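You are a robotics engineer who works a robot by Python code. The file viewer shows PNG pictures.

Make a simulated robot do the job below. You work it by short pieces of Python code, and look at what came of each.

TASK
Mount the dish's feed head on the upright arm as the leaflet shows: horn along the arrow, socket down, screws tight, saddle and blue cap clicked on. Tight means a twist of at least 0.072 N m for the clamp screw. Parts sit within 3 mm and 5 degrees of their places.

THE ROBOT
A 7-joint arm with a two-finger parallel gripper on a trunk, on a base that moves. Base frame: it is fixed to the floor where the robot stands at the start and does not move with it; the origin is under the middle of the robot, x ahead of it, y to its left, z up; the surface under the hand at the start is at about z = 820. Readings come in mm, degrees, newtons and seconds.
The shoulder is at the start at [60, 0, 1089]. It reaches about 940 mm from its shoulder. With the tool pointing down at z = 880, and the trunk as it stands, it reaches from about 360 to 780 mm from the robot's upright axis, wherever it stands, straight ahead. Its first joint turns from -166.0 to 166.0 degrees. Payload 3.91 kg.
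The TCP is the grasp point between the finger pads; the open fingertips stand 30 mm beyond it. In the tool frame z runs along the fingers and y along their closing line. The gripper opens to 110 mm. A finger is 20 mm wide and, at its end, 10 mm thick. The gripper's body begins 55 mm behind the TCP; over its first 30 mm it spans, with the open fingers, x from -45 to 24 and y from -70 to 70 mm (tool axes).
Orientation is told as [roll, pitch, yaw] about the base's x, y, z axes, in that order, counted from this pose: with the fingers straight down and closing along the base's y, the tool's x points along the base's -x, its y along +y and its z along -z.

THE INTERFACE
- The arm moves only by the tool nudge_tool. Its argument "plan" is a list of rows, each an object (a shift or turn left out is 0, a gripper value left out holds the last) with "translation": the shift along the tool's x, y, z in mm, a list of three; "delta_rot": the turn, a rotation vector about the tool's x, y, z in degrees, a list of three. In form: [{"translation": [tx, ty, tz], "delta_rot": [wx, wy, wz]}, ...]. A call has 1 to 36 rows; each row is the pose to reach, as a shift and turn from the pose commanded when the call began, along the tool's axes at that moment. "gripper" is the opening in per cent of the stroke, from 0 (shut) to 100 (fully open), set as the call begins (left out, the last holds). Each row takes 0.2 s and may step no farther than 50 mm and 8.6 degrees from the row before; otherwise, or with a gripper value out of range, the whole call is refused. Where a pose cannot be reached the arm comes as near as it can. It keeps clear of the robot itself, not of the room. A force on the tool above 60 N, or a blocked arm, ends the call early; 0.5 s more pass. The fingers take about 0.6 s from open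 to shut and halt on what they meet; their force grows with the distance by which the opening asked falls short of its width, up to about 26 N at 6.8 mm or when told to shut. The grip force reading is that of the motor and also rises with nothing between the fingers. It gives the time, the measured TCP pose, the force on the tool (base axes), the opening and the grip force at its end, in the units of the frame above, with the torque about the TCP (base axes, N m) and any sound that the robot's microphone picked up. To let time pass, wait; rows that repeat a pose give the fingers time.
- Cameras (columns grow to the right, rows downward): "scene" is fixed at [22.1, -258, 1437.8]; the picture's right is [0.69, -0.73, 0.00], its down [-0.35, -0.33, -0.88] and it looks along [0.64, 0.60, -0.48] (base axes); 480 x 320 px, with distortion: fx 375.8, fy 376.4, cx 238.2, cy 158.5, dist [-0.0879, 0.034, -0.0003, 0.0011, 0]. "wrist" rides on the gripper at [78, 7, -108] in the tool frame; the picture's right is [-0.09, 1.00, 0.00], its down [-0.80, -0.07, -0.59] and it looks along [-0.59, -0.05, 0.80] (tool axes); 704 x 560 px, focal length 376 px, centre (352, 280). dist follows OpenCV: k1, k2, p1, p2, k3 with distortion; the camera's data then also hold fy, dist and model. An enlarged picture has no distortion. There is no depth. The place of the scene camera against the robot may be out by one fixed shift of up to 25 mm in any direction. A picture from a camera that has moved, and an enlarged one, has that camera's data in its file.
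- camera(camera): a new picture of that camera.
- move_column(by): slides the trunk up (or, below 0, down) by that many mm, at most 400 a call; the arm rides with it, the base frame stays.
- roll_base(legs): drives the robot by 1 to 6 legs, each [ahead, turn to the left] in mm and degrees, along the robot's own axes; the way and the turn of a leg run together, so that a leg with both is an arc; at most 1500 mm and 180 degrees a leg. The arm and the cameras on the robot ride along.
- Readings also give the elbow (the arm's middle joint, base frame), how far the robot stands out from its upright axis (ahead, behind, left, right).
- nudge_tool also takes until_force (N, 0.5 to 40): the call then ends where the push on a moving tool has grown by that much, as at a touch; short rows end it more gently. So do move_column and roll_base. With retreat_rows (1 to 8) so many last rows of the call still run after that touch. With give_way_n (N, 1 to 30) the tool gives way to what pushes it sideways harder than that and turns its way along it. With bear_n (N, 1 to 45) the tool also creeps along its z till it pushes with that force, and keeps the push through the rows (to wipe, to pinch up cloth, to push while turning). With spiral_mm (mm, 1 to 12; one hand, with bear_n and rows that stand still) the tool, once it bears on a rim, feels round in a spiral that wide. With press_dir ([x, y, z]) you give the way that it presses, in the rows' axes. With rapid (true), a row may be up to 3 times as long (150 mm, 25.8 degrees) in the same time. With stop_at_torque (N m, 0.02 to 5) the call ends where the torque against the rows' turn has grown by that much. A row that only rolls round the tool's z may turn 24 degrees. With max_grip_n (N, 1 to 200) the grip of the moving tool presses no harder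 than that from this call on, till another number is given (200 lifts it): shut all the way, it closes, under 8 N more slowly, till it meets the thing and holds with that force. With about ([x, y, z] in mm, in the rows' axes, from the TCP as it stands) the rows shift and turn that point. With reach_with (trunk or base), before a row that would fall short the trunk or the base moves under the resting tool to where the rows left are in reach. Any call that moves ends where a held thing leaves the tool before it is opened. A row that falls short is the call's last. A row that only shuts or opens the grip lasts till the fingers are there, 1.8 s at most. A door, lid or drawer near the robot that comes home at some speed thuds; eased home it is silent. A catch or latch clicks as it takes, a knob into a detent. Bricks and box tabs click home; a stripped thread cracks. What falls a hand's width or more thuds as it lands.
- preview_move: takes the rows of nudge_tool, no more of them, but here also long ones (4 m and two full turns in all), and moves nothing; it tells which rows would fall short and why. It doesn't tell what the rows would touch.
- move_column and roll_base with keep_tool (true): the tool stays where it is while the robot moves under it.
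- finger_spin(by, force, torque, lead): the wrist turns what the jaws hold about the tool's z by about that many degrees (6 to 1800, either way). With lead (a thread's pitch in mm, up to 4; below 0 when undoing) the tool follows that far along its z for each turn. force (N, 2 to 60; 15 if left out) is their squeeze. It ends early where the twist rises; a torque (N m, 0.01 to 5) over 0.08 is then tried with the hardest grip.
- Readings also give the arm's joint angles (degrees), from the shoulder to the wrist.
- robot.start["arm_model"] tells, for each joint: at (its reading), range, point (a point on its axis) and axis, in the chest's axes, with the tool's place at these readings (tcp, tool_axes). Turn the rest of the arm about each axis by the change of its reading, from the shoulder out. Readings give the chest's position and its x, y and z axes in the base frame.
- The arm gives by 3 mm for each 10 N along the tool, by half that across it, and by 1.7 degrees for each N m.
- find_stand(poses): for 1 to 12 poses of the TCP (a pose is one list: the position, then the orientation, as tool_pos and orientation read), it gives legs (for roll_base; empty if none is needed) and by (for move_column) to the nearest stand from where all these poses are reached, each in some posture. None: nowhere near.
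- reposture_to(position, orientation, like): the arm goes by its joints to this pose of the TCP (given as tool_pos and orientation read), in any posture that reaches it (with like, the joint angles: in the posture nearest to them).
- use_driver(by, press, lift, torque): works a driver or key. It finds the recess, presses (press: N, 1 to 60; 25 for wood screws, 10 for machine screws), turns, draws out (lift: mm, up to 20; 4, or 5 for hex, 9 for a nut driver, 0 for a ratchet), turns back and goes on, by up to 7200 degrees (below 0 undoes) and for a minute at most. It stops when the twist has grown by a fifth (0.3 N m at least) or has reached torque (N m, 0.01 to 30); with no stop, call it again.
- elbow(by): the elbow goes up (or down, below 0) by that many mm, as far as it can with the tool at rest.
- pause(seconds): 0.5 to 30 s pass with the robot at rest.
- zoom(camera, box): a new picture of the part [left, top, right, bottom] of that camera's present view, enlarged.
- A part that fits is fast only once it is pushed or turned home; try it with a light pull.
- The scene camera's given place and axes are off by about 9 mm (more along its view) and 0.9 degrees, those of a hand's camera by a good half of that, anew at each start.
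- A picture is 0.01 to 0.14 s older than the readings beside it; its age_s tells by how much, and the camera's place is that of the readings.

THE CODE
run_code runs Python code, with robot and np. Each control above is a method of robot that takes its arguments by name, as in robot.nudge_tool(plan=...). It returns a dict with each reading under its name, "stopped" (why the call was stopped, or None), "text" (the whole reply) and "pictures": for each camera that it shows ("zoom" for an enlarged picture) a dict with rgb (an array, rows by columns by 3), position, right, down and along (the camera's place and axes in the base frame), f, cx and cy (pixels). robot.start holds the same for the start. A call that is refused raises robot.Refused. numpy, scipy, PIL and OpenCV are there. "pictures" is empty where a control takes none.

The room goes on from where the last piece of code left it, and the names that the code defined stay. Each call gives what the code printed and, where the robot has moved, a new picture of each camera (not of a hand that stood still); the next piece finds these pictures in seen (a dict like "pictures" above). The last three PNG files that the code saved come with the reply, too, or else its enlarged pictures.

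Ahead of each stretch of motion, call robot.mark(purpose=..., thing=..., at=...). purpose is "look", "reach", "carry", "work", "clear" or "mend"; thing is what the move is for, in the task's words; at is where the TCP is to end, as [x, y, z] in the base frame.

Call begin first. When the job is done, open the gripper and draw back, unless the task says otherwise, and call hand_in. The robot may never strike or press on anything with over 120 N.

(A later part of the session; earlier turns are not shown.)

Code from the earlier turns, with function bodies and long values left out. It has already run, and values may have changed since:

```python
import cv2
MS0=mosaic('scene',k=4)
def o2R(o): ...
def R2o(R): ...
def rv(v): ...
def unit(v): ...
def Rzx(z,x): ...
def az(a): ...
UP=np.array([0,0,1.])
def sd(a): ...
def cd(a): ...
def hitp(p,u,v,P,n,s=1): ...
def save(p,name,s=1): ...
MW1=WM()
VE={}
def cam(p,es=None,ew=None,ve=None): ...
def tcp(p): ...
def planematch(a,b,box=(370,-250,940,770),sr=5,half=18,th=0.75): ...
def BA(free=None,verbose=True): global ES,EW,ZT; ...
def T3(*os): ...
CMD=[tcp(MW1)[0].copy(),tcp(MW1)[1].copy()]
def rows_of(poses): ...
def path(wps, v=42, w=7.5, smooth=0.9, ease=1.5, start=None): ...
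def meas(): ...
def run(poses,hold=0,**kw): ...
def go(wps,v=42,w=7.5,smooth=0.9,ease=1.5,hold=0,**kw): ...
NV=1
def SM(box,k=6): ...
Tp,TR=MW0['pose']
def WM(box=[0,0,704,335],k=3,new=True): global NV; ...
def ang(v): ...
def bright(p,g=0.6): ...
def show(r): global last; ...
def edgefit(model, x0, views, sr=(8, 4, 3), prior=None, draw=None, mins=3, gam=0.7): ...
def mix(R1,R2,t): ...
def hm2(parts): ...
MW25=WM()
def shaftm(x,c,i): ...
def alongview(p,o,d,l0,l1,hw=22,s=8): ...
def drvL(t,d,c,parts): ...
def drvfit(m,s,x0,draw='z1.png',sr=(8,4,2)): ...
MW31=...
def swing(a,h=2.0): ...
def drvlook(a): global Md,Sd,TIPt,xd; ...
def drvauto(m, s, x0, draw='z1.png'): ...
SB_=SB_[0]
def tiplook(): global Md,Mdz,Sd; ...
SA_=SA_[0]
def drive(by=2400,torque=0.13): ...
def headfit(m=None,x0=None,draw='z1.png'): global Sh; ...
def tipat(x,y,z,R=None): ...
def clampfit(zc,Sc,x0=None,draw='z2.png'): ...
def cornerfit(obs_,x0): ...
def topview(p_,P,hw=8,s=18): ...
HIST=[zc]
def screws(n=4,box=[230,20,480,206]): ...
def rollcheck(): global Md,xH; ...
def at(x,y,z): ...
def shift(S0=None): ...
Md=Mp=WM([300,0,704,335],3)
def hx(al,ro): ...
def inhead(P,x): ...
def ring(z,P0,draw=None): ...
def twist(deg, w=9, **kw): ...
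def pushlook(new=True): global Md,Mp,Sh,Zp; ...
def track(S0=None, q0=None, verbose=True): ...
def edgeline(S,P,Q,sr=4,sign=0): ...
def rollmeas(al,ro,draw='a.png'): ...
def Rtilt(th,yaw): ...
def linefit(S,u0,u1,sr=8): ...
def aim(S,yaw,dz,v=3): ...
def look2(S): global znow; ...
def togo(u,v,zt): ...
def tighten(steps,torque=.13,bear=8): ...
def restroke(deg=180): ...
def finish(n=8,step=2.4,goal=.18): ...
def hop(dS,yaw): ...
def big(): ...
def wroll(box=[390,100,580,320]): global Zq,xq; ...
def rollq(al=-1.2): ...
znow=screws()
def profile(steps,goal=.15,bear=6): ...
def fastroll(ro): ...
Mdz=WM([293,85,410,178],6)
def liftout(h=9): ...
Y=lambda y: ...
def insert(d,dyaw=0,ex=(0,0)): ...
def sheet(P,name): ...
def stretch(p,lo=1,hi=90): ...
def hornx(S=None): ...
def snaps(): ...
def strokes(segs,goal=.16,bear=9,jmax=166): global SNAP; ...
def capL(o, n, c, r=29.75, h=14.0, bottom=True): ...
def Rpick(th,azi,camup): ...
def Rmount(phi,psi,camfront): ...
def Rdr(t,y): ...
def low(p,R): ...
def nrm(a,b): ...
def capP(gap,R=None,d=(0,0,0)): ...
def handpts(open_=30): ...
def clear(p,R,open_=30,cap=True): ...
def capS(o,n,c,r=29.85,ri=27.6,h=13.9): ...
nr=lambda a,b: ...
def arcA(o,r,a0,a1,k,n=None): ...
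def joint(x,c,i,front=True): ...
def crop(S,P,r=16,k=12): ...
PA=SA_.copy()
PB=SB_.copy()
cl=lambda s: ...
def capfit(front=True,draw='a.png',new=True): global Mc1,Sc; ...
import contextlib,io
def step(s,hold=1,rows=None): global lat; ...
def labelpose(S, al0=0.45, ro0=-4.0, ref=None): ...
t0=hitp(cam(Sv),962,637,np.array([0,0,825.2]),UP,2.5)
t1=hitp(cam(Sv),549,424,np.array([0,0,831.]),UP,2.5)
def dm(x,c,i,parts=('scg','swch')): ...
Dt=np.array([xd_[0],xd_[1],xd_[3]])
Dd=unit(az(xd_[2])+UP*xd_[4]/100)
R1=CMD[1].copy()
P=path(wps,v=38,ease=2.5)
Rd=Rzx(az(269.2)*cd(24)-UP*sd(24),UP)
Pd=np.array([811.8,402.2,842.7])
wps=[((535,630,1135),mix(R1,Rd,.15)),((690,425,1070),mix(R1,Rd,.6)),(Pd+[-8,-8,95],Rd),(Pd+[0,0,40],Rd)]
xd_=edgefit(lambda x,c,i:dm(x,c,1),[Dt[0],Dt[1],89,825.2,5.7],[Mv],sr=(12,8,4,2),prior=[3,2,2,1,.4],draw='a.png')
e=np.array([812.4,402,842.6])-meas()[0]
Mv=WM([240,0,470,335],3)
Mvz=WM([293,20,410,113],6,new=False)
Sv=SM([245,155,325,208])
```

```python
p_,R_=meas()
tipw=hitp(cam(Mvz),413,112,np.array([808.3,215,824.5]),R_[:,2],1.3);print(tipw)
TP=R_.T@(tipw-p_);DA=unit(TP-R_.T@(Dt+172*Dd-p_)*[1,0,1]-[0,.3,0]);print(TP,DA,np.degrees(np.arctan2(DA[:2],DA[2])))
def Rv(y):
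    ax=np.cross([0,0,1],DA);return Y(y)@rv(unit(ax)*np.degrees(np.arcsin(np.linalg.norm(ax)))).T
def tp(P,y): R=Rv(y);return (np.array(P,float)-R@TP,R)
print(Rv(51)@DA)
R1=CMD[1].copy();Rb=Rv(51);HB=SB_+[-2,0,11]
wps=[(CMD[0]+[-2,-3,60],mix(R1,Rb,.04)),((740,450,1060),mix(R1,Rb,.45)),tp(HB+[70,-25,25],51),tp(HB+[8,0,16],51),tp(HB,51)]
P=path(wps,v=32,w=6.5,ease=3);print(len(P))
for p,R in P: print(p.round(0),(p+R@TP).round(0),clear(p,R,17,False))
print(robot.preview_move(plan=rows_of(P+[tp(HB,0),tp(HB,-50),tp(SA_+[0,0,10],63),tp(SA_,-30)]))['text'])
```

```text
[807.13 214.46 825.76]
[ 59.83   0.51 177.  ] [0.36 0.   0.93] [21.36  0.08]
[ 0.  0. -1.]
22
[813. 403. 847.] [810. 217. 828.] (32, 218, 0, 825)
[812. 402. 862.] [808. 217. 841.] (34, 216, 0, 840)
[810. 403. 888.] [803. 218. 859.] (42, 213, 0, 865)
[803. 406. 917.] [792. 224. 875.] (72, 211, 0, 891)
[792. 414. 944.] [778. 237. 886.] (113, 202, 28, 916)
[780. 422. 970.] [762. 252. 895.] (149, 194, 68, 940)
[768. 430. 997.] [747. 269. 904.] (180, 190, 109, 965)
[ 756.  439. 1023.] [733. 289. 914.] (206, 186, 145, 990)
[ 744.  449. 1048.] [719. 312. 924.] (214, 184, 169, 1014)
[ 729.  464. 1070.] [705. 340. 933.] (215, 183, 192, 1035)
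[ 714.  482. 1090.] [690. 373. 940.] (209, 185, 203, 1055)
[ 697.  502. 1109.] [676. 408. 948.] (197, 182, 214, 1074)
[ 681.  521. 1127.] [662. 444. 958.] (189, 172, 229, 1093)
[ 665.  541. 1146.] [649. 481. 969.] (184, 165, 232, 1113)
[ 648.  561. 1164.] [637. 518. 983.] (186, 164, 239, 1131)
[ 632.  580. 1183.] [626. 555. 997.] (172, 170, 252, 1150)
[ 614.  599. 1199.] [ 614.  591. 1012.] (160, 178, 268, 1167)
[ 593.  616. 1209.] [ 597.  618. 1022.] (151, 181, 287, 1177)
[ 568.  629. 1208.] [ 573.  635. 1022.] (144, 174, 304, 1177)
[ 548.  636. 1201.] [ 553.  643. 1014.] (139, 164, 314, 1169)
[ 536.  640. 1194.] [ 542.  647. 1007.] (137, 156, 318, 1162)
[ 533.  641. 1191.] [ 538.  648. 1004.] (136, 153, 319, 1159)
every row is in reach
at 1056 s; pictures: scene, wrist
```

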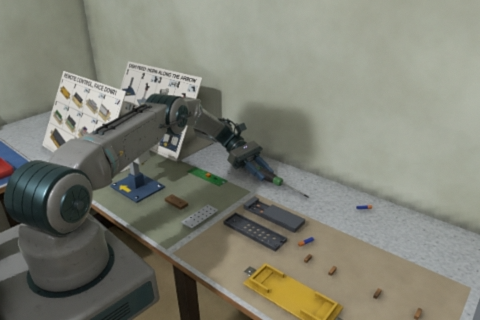

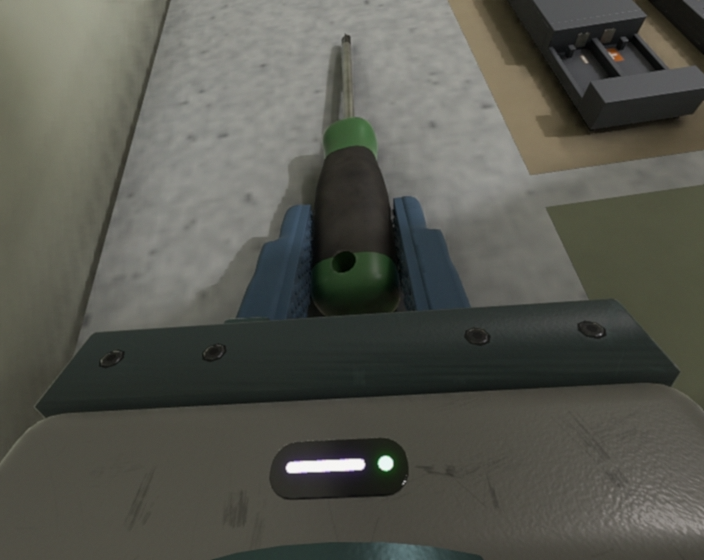

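```python
robot.mark(purpose='mend',thing='clamp screw',at=tp(SB_,51)[0].round(1).tolist())
r=run(P,hold=2)
def look3():
    global Md,Mdz,Sd,znow
    Md=WM();Mdz=WM([293,0,410,93],6,new=False);Sd=SM([100,112,165,175])
    with contextlib.redirect_stdout(io.StringIO()):
        for r_ in(MW31,MW1,MW25,MS0): planematch(r_,Md)
        BA(free=[NV],verbose=False)
    p,R=tcp(Md);print('tcp',p,'tip',p+R@TP,'axis',R@DA,'VE',VE[NV]);save(bright(Mdz,.7),'a.png',1.3);save(bright(Sd,.7),'b.png',3)
    znow=WM([230,0,480,186],6,new=False);HIST.append(znow)
    save(np.concatenate([topview(znow,PA-[0,0,.8],7,40),topview(znow,PB,7,40)],1),'c.png');print('head',labelpose(Sd))
look3()
```

```text
stopped: None; t: 1060.7; tool_pos: [530.8, 638.5, 1190.7]; orientation: [-0.1, -21.6, 50.6]; force: [-1.1, 0.0, -0.7]; mean force: [-0.07, 0.49, -1.15]; ft_torque: [0.01, 0.01, -0.03]; width: 33.0; grip_force: 25.7; joint angles: [-8.5, 1.9, 29.4, 108.7, 4.9, 48.6, -15.8]
  cmd [ 532.6   640.75 1191.  ] [ -0.08 -21.36  51.01] meas-cmd [-1.8  -2.25 -0.3 ] [ 0.17 -0.17 -0.42]
tcp [ 531.58  638.49 1190.89] tip [ 537.87  645.68 1004.3 ] axis [ 0.01  0.   -1.  ] VE [ 0.43 -0.55 -0.19 -0.04 -0.09 -0.04]
head (array([-1.49, -3.93]), 0.32)
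at 1061 s; pictures: scene, wrist, a.png, b.png, c.png
```

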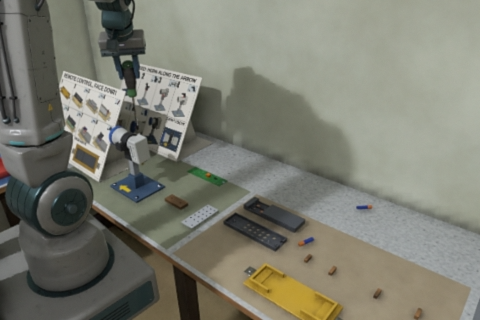

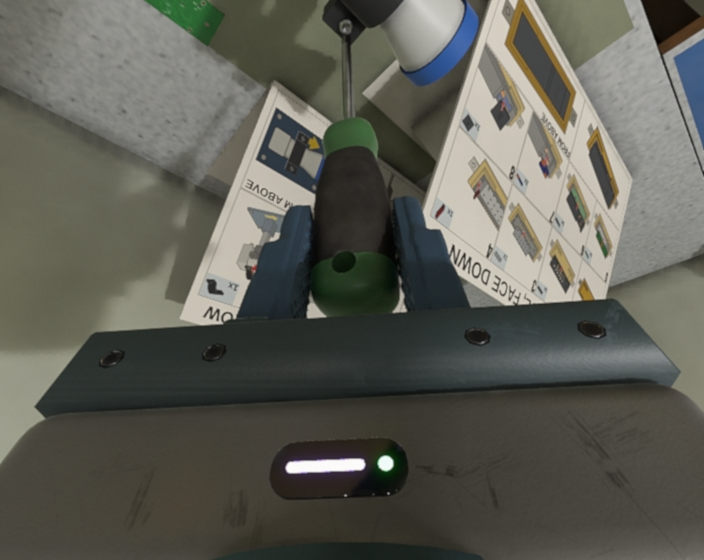

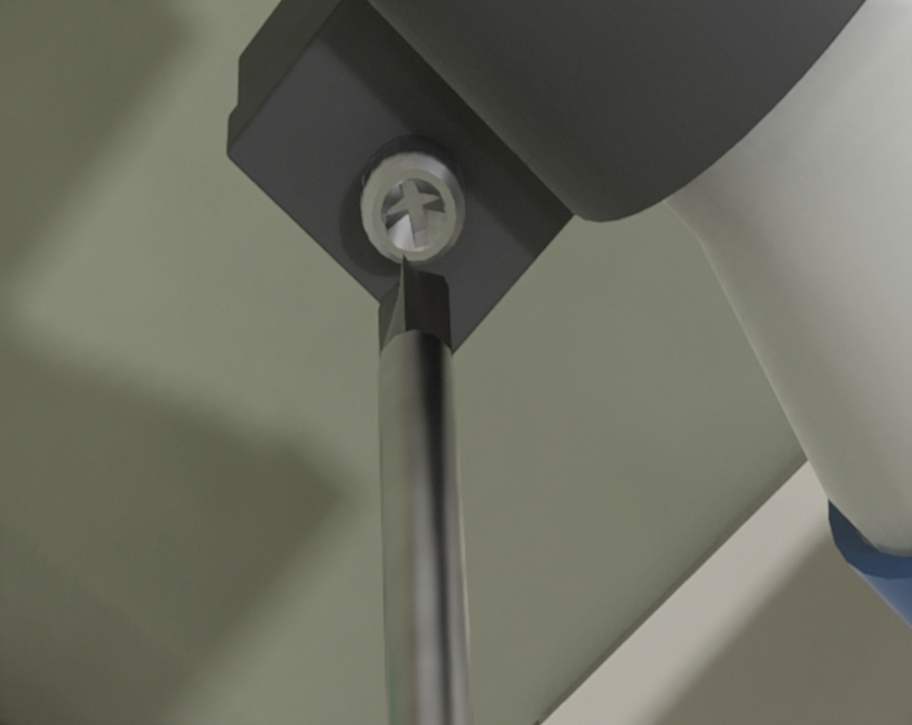

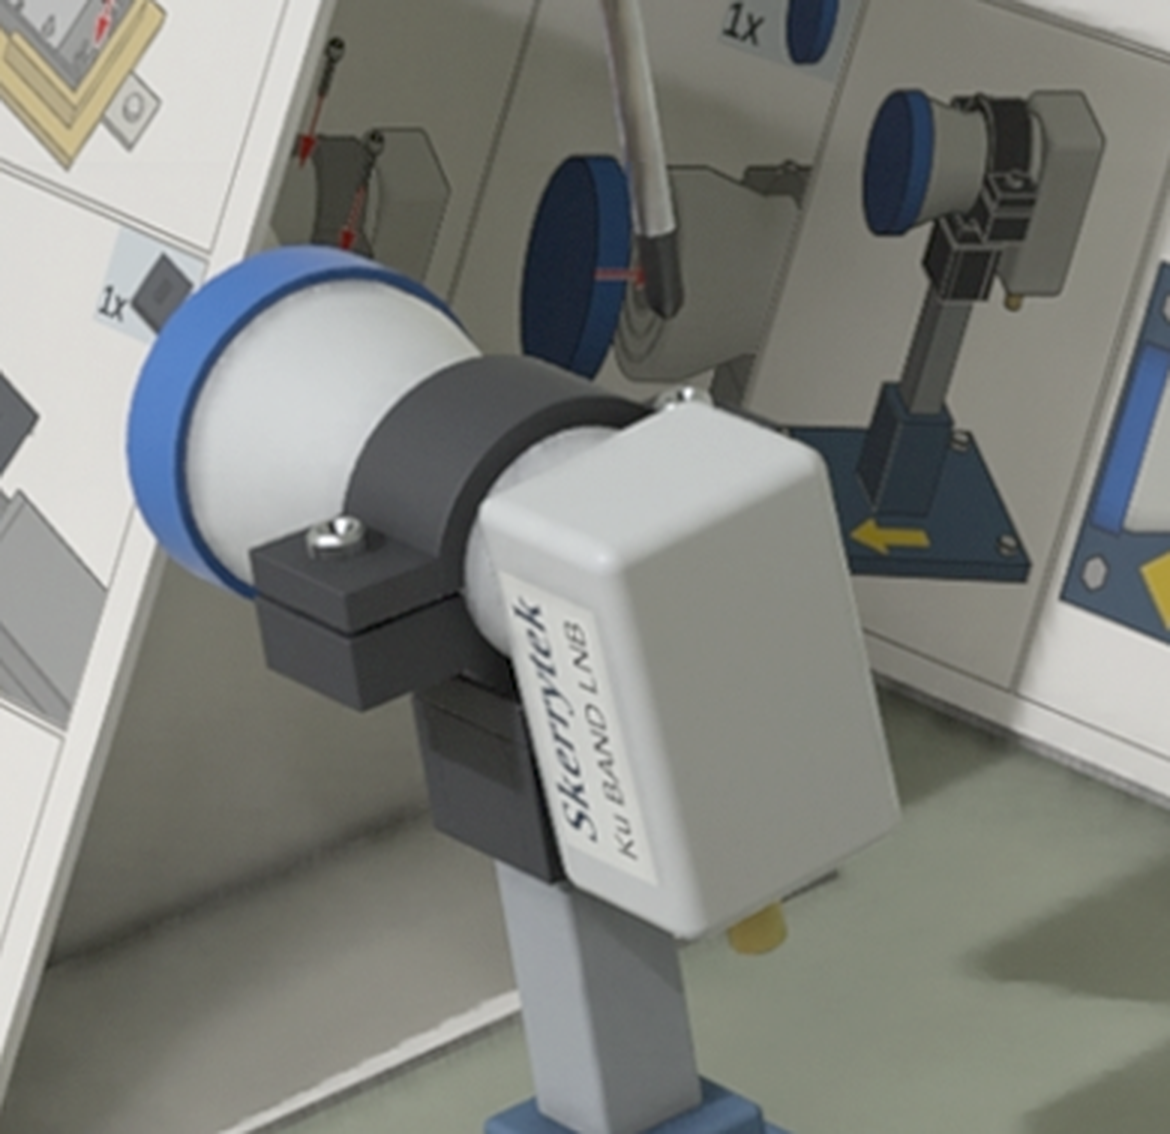

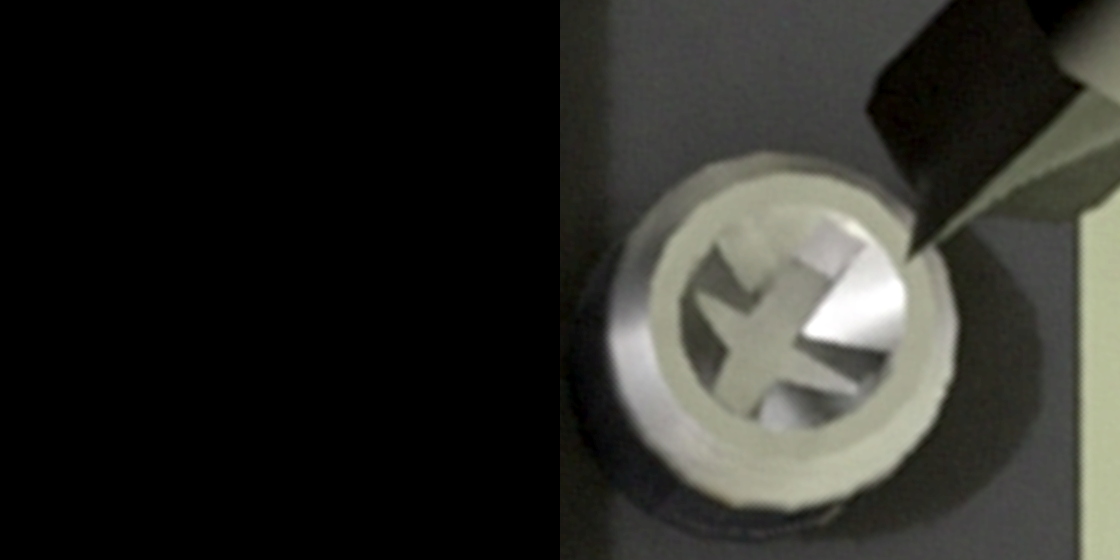

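```python
tq=T3((Mdz,414,277,1.3),(Sd,667,319,3));sq=T3((Mdz,413.5,214.5,1.3),(Sd,683,397,3));print(tq,sq)
sq2=hitp(cam(Mdz),413.5,214.5,SB_,UP,1.3);print(sq2)
bq=T3((Mdz,415.5,363,1.3),(Sd,657,229,3));print('dark part start',bq)
a=cv2.resize(bright(Mdz,.6)[150:330,260:380],None,fx=5,fy=5,interpolation=cv2.INTER_CUBIC);b=cv2.resize(bright(Sd,.6)[60:150,195:255],None,fx=10,fy=10,interpolation=cv2.INTER_CUBIC)
save(np.concatenate([a,b],1),'a.png')
```

```text
(array([ 538.81,  646.67, 1003.91]), [0.03, 0.03]) (array([540.13, 648.05, 989.11]), [0.15, 0.15])
[538.7  646.72 993.37]
dark part start (array([ 538.5 ,  645.64, 1020.01]), [0.32, 0.32])
at 1061 s; pictures: a.png
```

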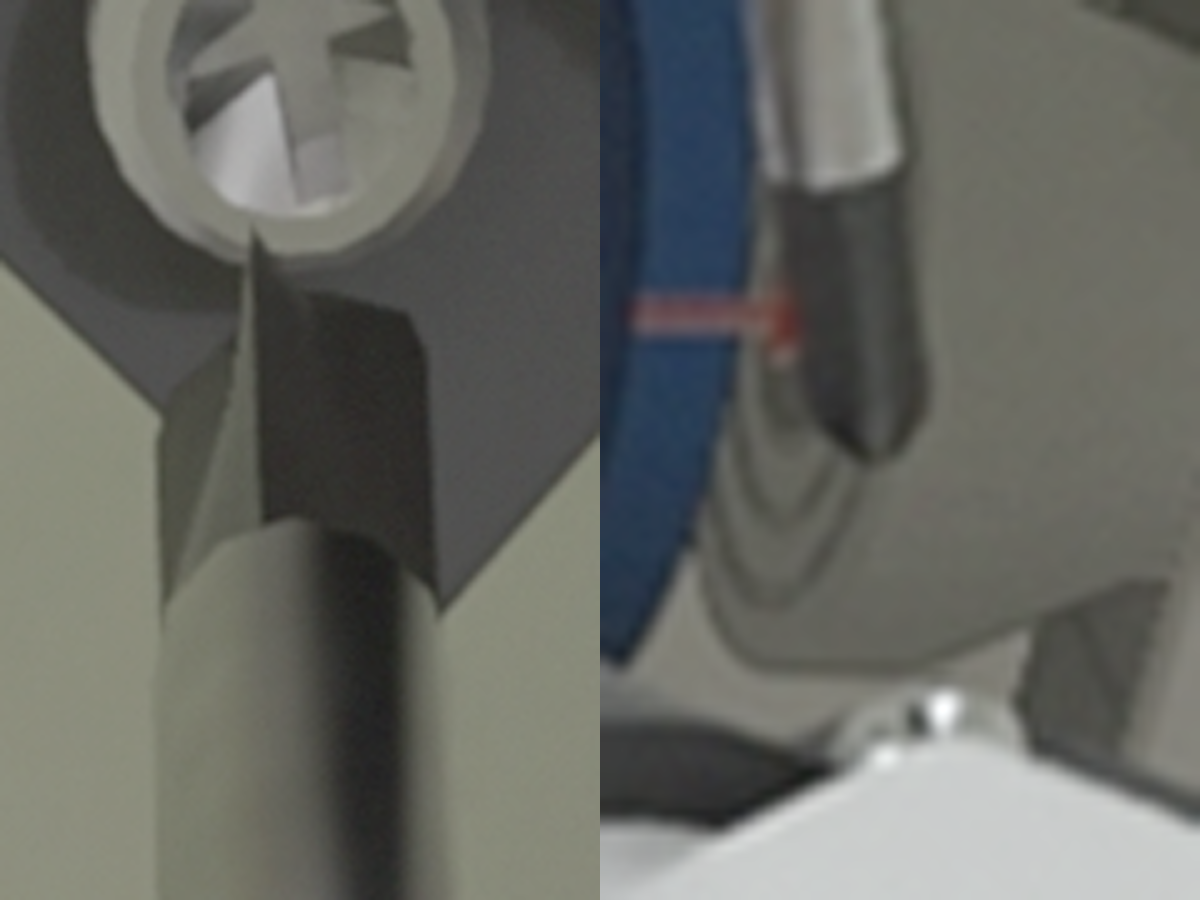

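```python
p,R=tcp(Mdz);TP=R.T@(tq[0]-p);print(TP)
print([k for k in robot.zoom(camera='wrist',box=[293,0,410,93])])
def insert2(d,dyaw=0):
    dR=rv([0,0,dyaw]);p1=CMD[0]+[d[0],d[1],0]+CMD[1]@TP-dR@CMD[1]@TP
    P=path([(p1+[0,0,min(0,d[2]+4)],dR@CMD[1])],v=2.2,w=4,ease=.5);P+=[P[-1]]+path([(p1+[0,0,d[2]-7.5],None)],v=1.0,ease=.5,start=P[-1])
    return run(P,until_force=3.5)
r=insert2(sq[0]-tq[0])
look3();print(tcp(Mdz)[0]+tcp(Mdz)[1]@TP-sq[0])
```

```text
[ 58.71   0.41 177.86]
['stopped', 'text', '6.02 times; it has an f, cx and cy of its own', 'pictures']
stopped: stopped in row 18: the force on the tool changed by as much as was asked; the commanded pose now lies on the row's line, as far along as the tool got; t: 1064.7; tool_pos: [530.7, 639.7, 1173.3]; orientation: [-0.5, -21.6, 50.8]; force: [0.9, 0.2, 0.0]; ft_torque: [-0.03, -0.04, 0.0]; width: 33.0; grip_force: 25.7; joint angles: [-9.0, 3.1, 29.6, 110.5, 3.9, 45.6, -15.0]
  cmd [ 530.7  639.7 1173.3] [ -0.5 -21.6  50.8] meas-cmd [0. 0. 0.] [0. 0. 0.]
tcp [ 532.09  640.35 1173.14] tip [539.74 648.29 986.16] axis [ 0.01  0.   -1.  ] VE [ 0.41 -0.38 -0.17 -0.05 -0.13  0.05]
head (array([-1.43, -4.05]), 0.31)
[-0.41  0.26 -2.95]
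at 1070 s; pictures: scene, wrist, a.png, b.png, c.png
```

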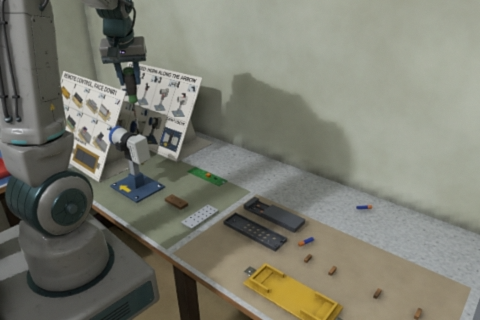

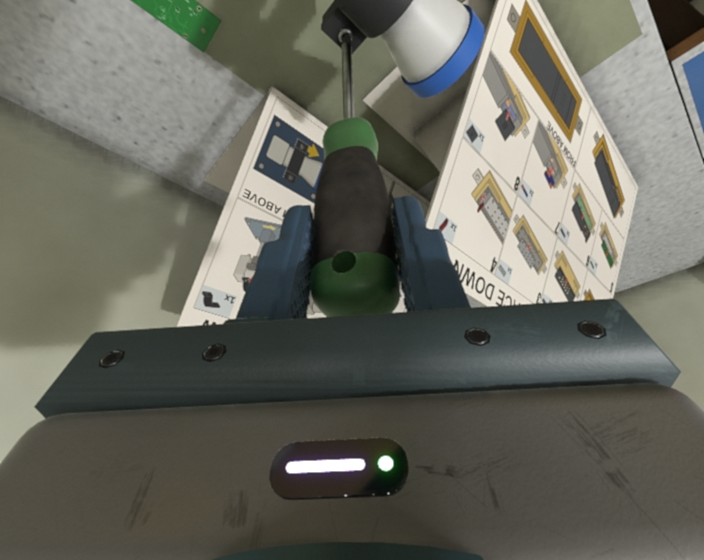

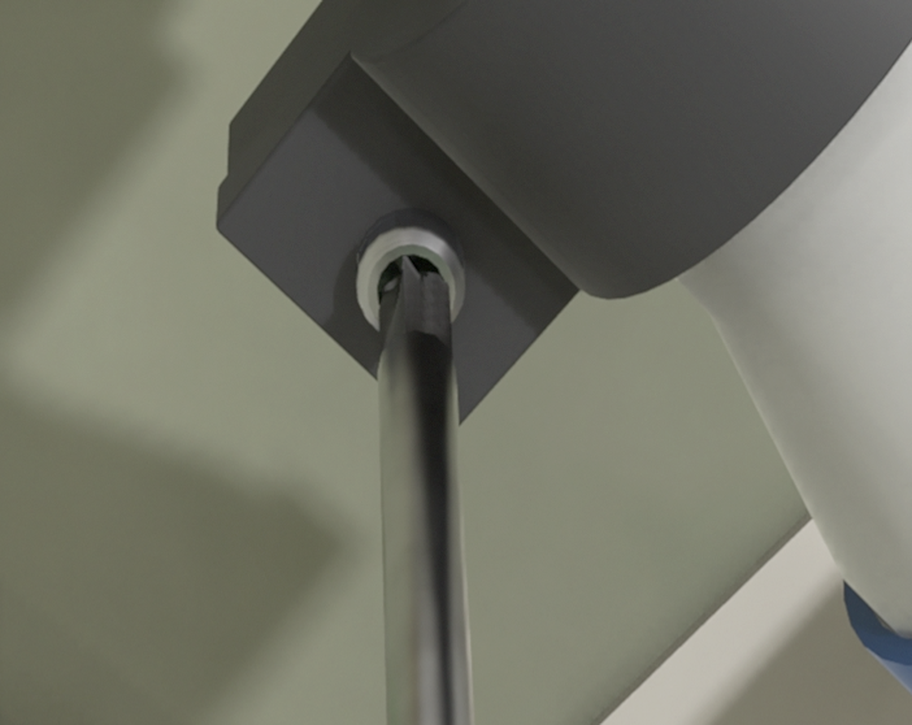

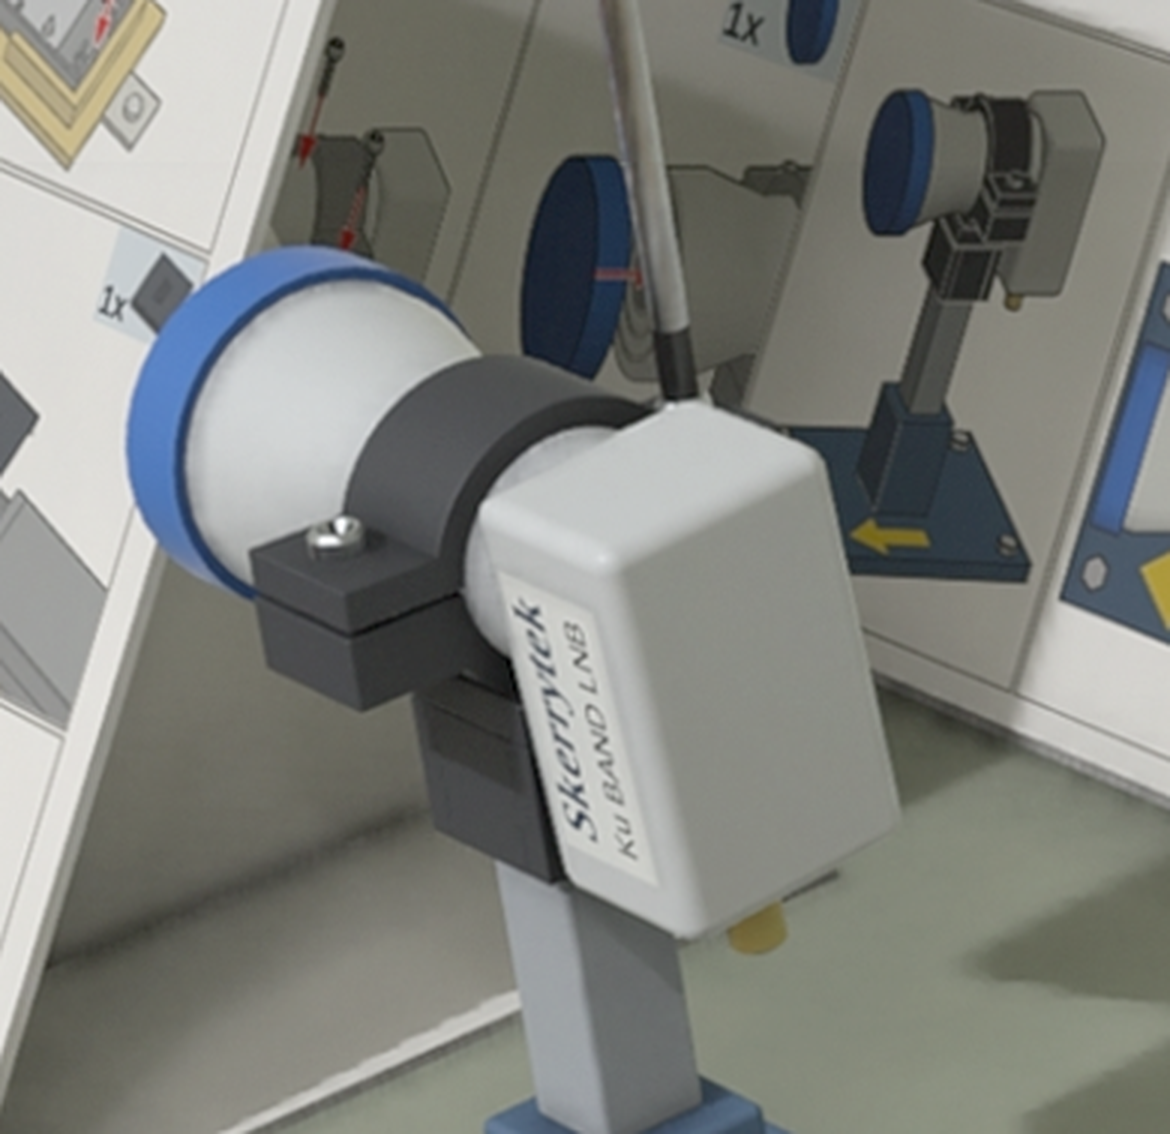

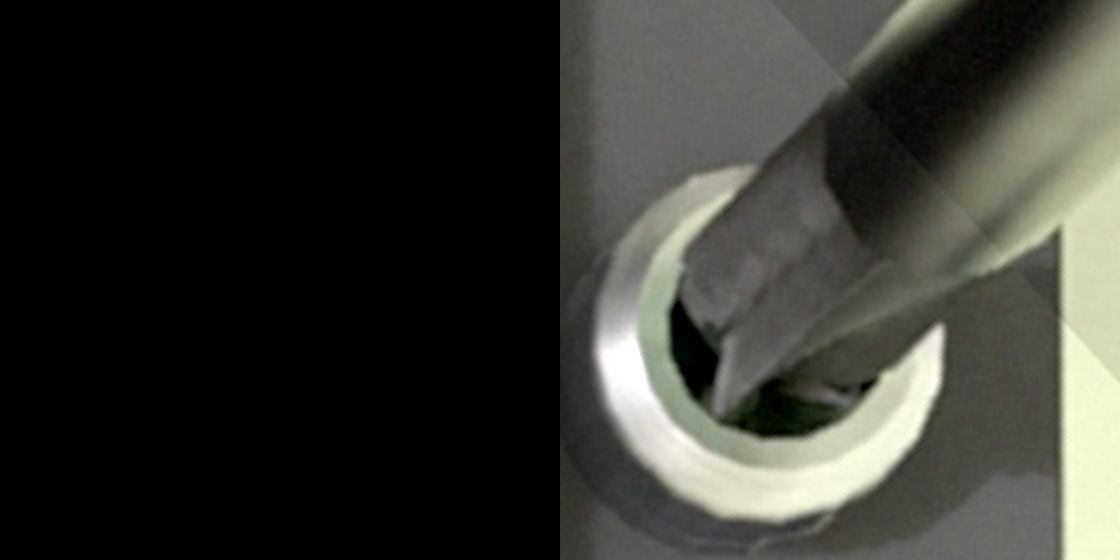

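```python
def tipload(r):
    R=o2R(r['orientation']);q=R@TP/1000;T=np.array(r['ft_torque']);Fz=r['force'][2]
    Fy=(T[0]-q[1]*Fz)/-q[2];Fx=(T[1]+q[0]*Fz)/q[2];return np.array([Fx,Fy,0]),T[2]-(q[0]*Fy-q[1]*Fx)
def strokes2(segs,goal=.15,bear=9):
    global TR
    T=0.;r=last;TR=[]
    for st in segs:
        if T>.085: st=[3,4,3]
        a=np.cumsum(st);R=o2R(r['orientation']);dn=R.T@-UP;sh=R.T@(np.clip(tipload(r)[0],-2,2)*.8)
        rows=[{'translation':[float(v) for v in sh*min(1,(i+1)/2)+dn*.7*t/360],'delta_rot':[float(v) for v in dn*t]} for i,t in enumerate(a)]
        r=robot.nudge_tool(plan=rows,about=[float(v) for v in TP],bear_n=bear,press_dir=[float(v) for v in dn],stop_at_torque=max(.07,goal+.01-T))
        Fl,Tz=tipload(r);T=max(0,Tz);TR.append((r['orientation'][2],Tz))
        print(r['t'],r['orientation'],'tip',(np.array(r['tool_pos'])+o2R(r['orientation'])@TP).round(1),'Fz',r['force'][2],'Fl',Fl[:2].round(1),'Tz %.3f'%Tz,str(r['stopped'])[:50],r.get('heard'))
        if r['stopped'] or T>=goal-.005 or r.get('heard'): break
    show(r);CMD[0],CMD[1]=meas();return r
def liftout2(h=10):
    p0,Rc=meas();CMD[0],CMD[1]=p0-[0,0,.28*max(0,last['force'][2])],Rc;R2=rv([0,0,2.5])@Rc
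    return go([(p0+[0,0,h]+Rc@TP-R2@TP,R2)],v=5,w=2,ease=.5,hold=1)
r=strokes2([[1,2,4,5,3],[4,6,5],[4,6,5]]+[[5,8,8,5]]*4)
r=liftout2(11);look3()
```

```text
1073.7 [-0.6, -21.9, 35.8] tip [538.  649.3 986.9] Fz 6.9 Fl [-1.1 -1.1] Tz 0.016 None None
1074.8 [-0.5, -22.0, 21.1] tip [540.5 647.6 986.2] Fz 7.7 Fl [-0.1 -0.2] Tz 0.043 None None
1075.9 [-0.7, -22.0, 17.1] tip [539.4 648.2 987. ] Fz 1.0 Fl [-0.  -0.2] Tz -0.007 stopped in row 3: the torque grew by the amount as None
stopped: stopped in row 3: the torque grew by the amount asked; the commanded pose is now the measured one; t: 1075.9; tool_pos: [527.2, 646.3, 1173.9]; orientation: [-0.7, -22.0, 17.1]; force: [0.8, -0.5, 1.0]; ft_torque: [-0.04, -0.01, -0.01]; width: 32.8; grip_force: 26.2; joint angles: [-17.2, 4.2, 29.3, 109.5, -17.5, 48.9, 38.3]
stopped: None; t: 1077.0; tool_pos: [528.5, 648.4, 1184.1]; orientation: [-0.9, -21.9, 19.7]; force: [-0.6, 0.5, -1.1]; ft_torque: [0.0, 0.04, 0.02]; width: 32.8; grip_force: 25.7; joint angles: [-16.6, 3.6, 29.3, 108.2, -15.5, 50.0, 33.8]
  cmd [ 527.29  645.77 1184.9 ] [ -0.7 -22.   19.6] meas-cmd [ 1.21  2.63 -0.8 ] [-0.21  0.03  0.03]
tcp [ 528.79  647.21 1183.69] tip [540.64 649.01 996.77] axis [ 0.01 -0.01 -1.  ] VE [ 0.71 -0.59  0.34  0.05 -0.09 -0.02]
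head (array([-1.33, -3.76]), 0.33)
at 1077 s; pictures: scene, wrist, a.png, b.png, c.png
```

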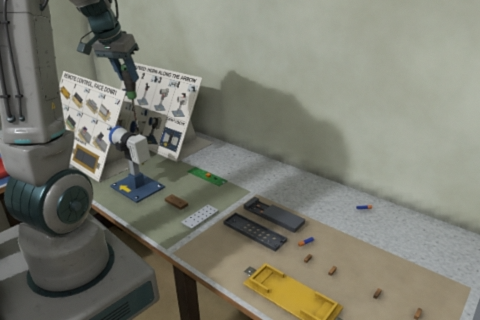

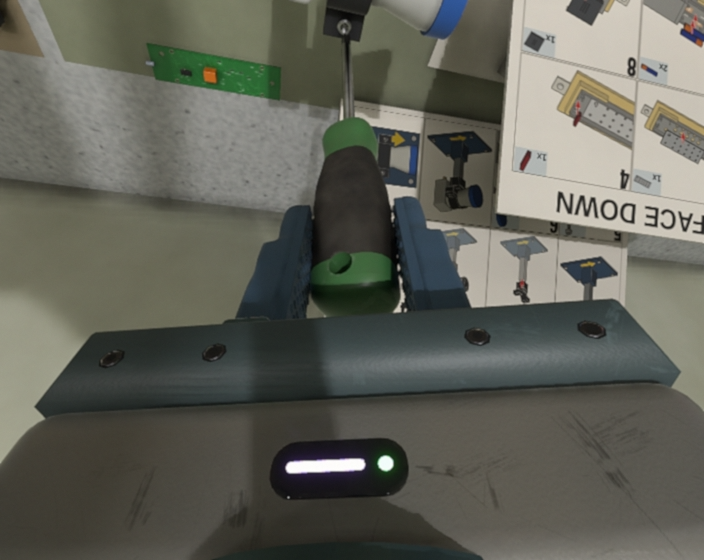

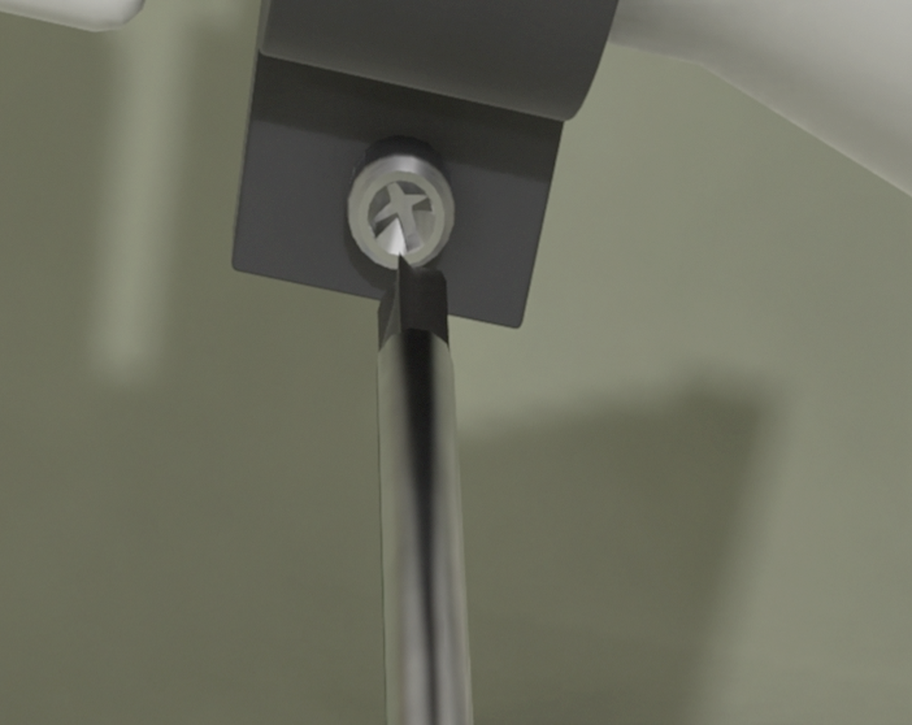

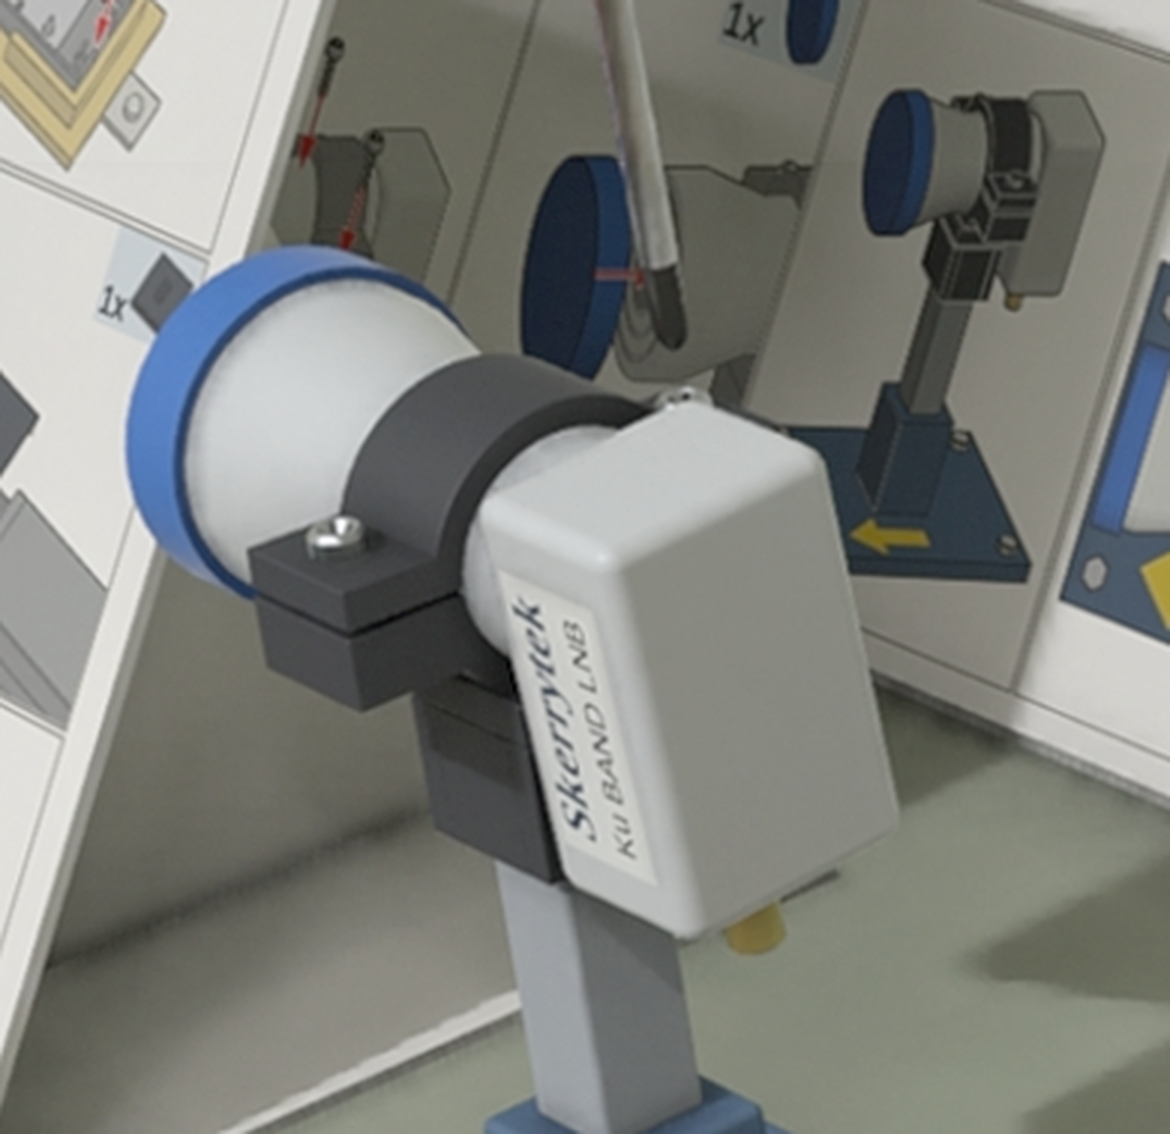

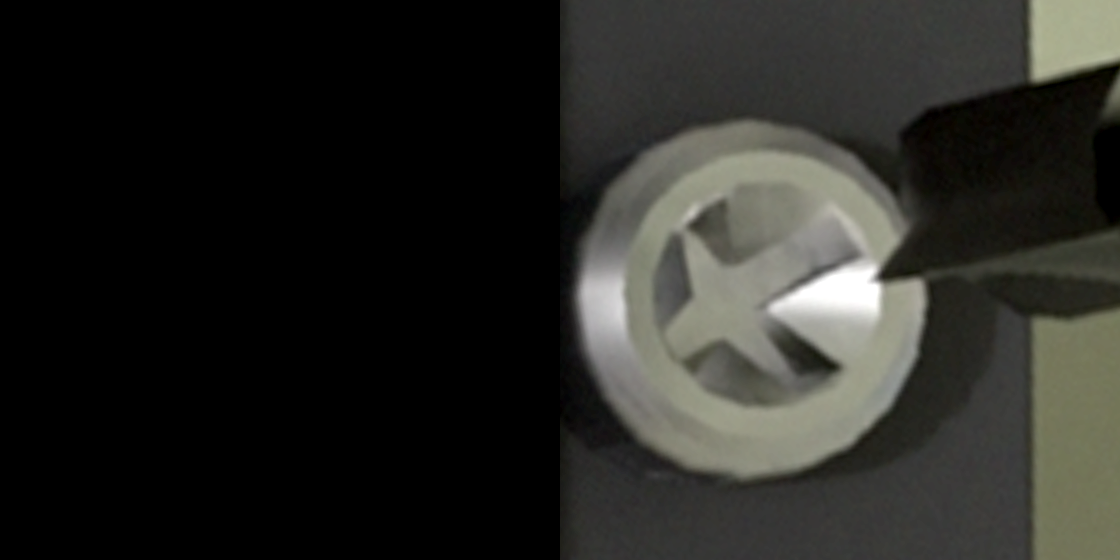

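```python
ZB1=znow
t0=CMD[0]+CMD[1]@TP;HA=SA_*[1,1,0]+[-1.5,0,1001]
wps=[tp(t0+[-2,0,20],28),tp((t0+HA)/2+[0,0,24],42),tp(HA+[2,0,17],55),tp(HA,58)]
P=path(wps,v=14,w=7,smooth=.6);print([(p+R@TP).round(0).tolist() for p,R in P])
robot.mark(purpose='mend',thing='clamp screw',at=tp(SA_,58)[0].round(1).tolist())
r=run(P,hold=2);look3()
```

```text
[[539.0, 648.0, 1002.0], [536.0, 648.0, 1013.0], [527.0, 648.0, 1019.0], [515.0, 647.0, 1022.0], [501.0, 646.0, 1022.0], [488.0, 645.0, 1020.0], [477.0, 645.0, 1015.0], [473.0, 644.0, 1005.0], [473.0, 644.0, 1001.0]]
stopped: None; t: 1079.3; tool_pos: [468.1, 636.0, 1187.2]; orientation: [0.4, -21.0, 57.8]; force: [-0.8, -0.3, -0.9]; mean force: [0.33, 0.3, -1.08]; ft_torque: [0.02, 0.01, 0.03]; width: 32.8; grip_force: 26.0; joint angles: [-14.7, -5.3, 24.9, 116.2, 11.9, 49.3, -24.6]
  cmd [ 467.4   635.68 1188.03] [ -0.08 -21.36  58.01] meas-cmd [ 0.7   0.32 -0.83] [-0.07  0.57 -0.04]
tcp [ 469.91  634.76 1187.48] tip [ 473.05  643.15 1000.39] axis [-0.01 -0.   -1.  ] VE [ 1.57 -0.24  0.64  0.06  0.04  0.03]
head (array([-1.32, -3.78]), 0.33)
at 1079 s; pictures: scene, wrist, a.png, b.png, c.png
```

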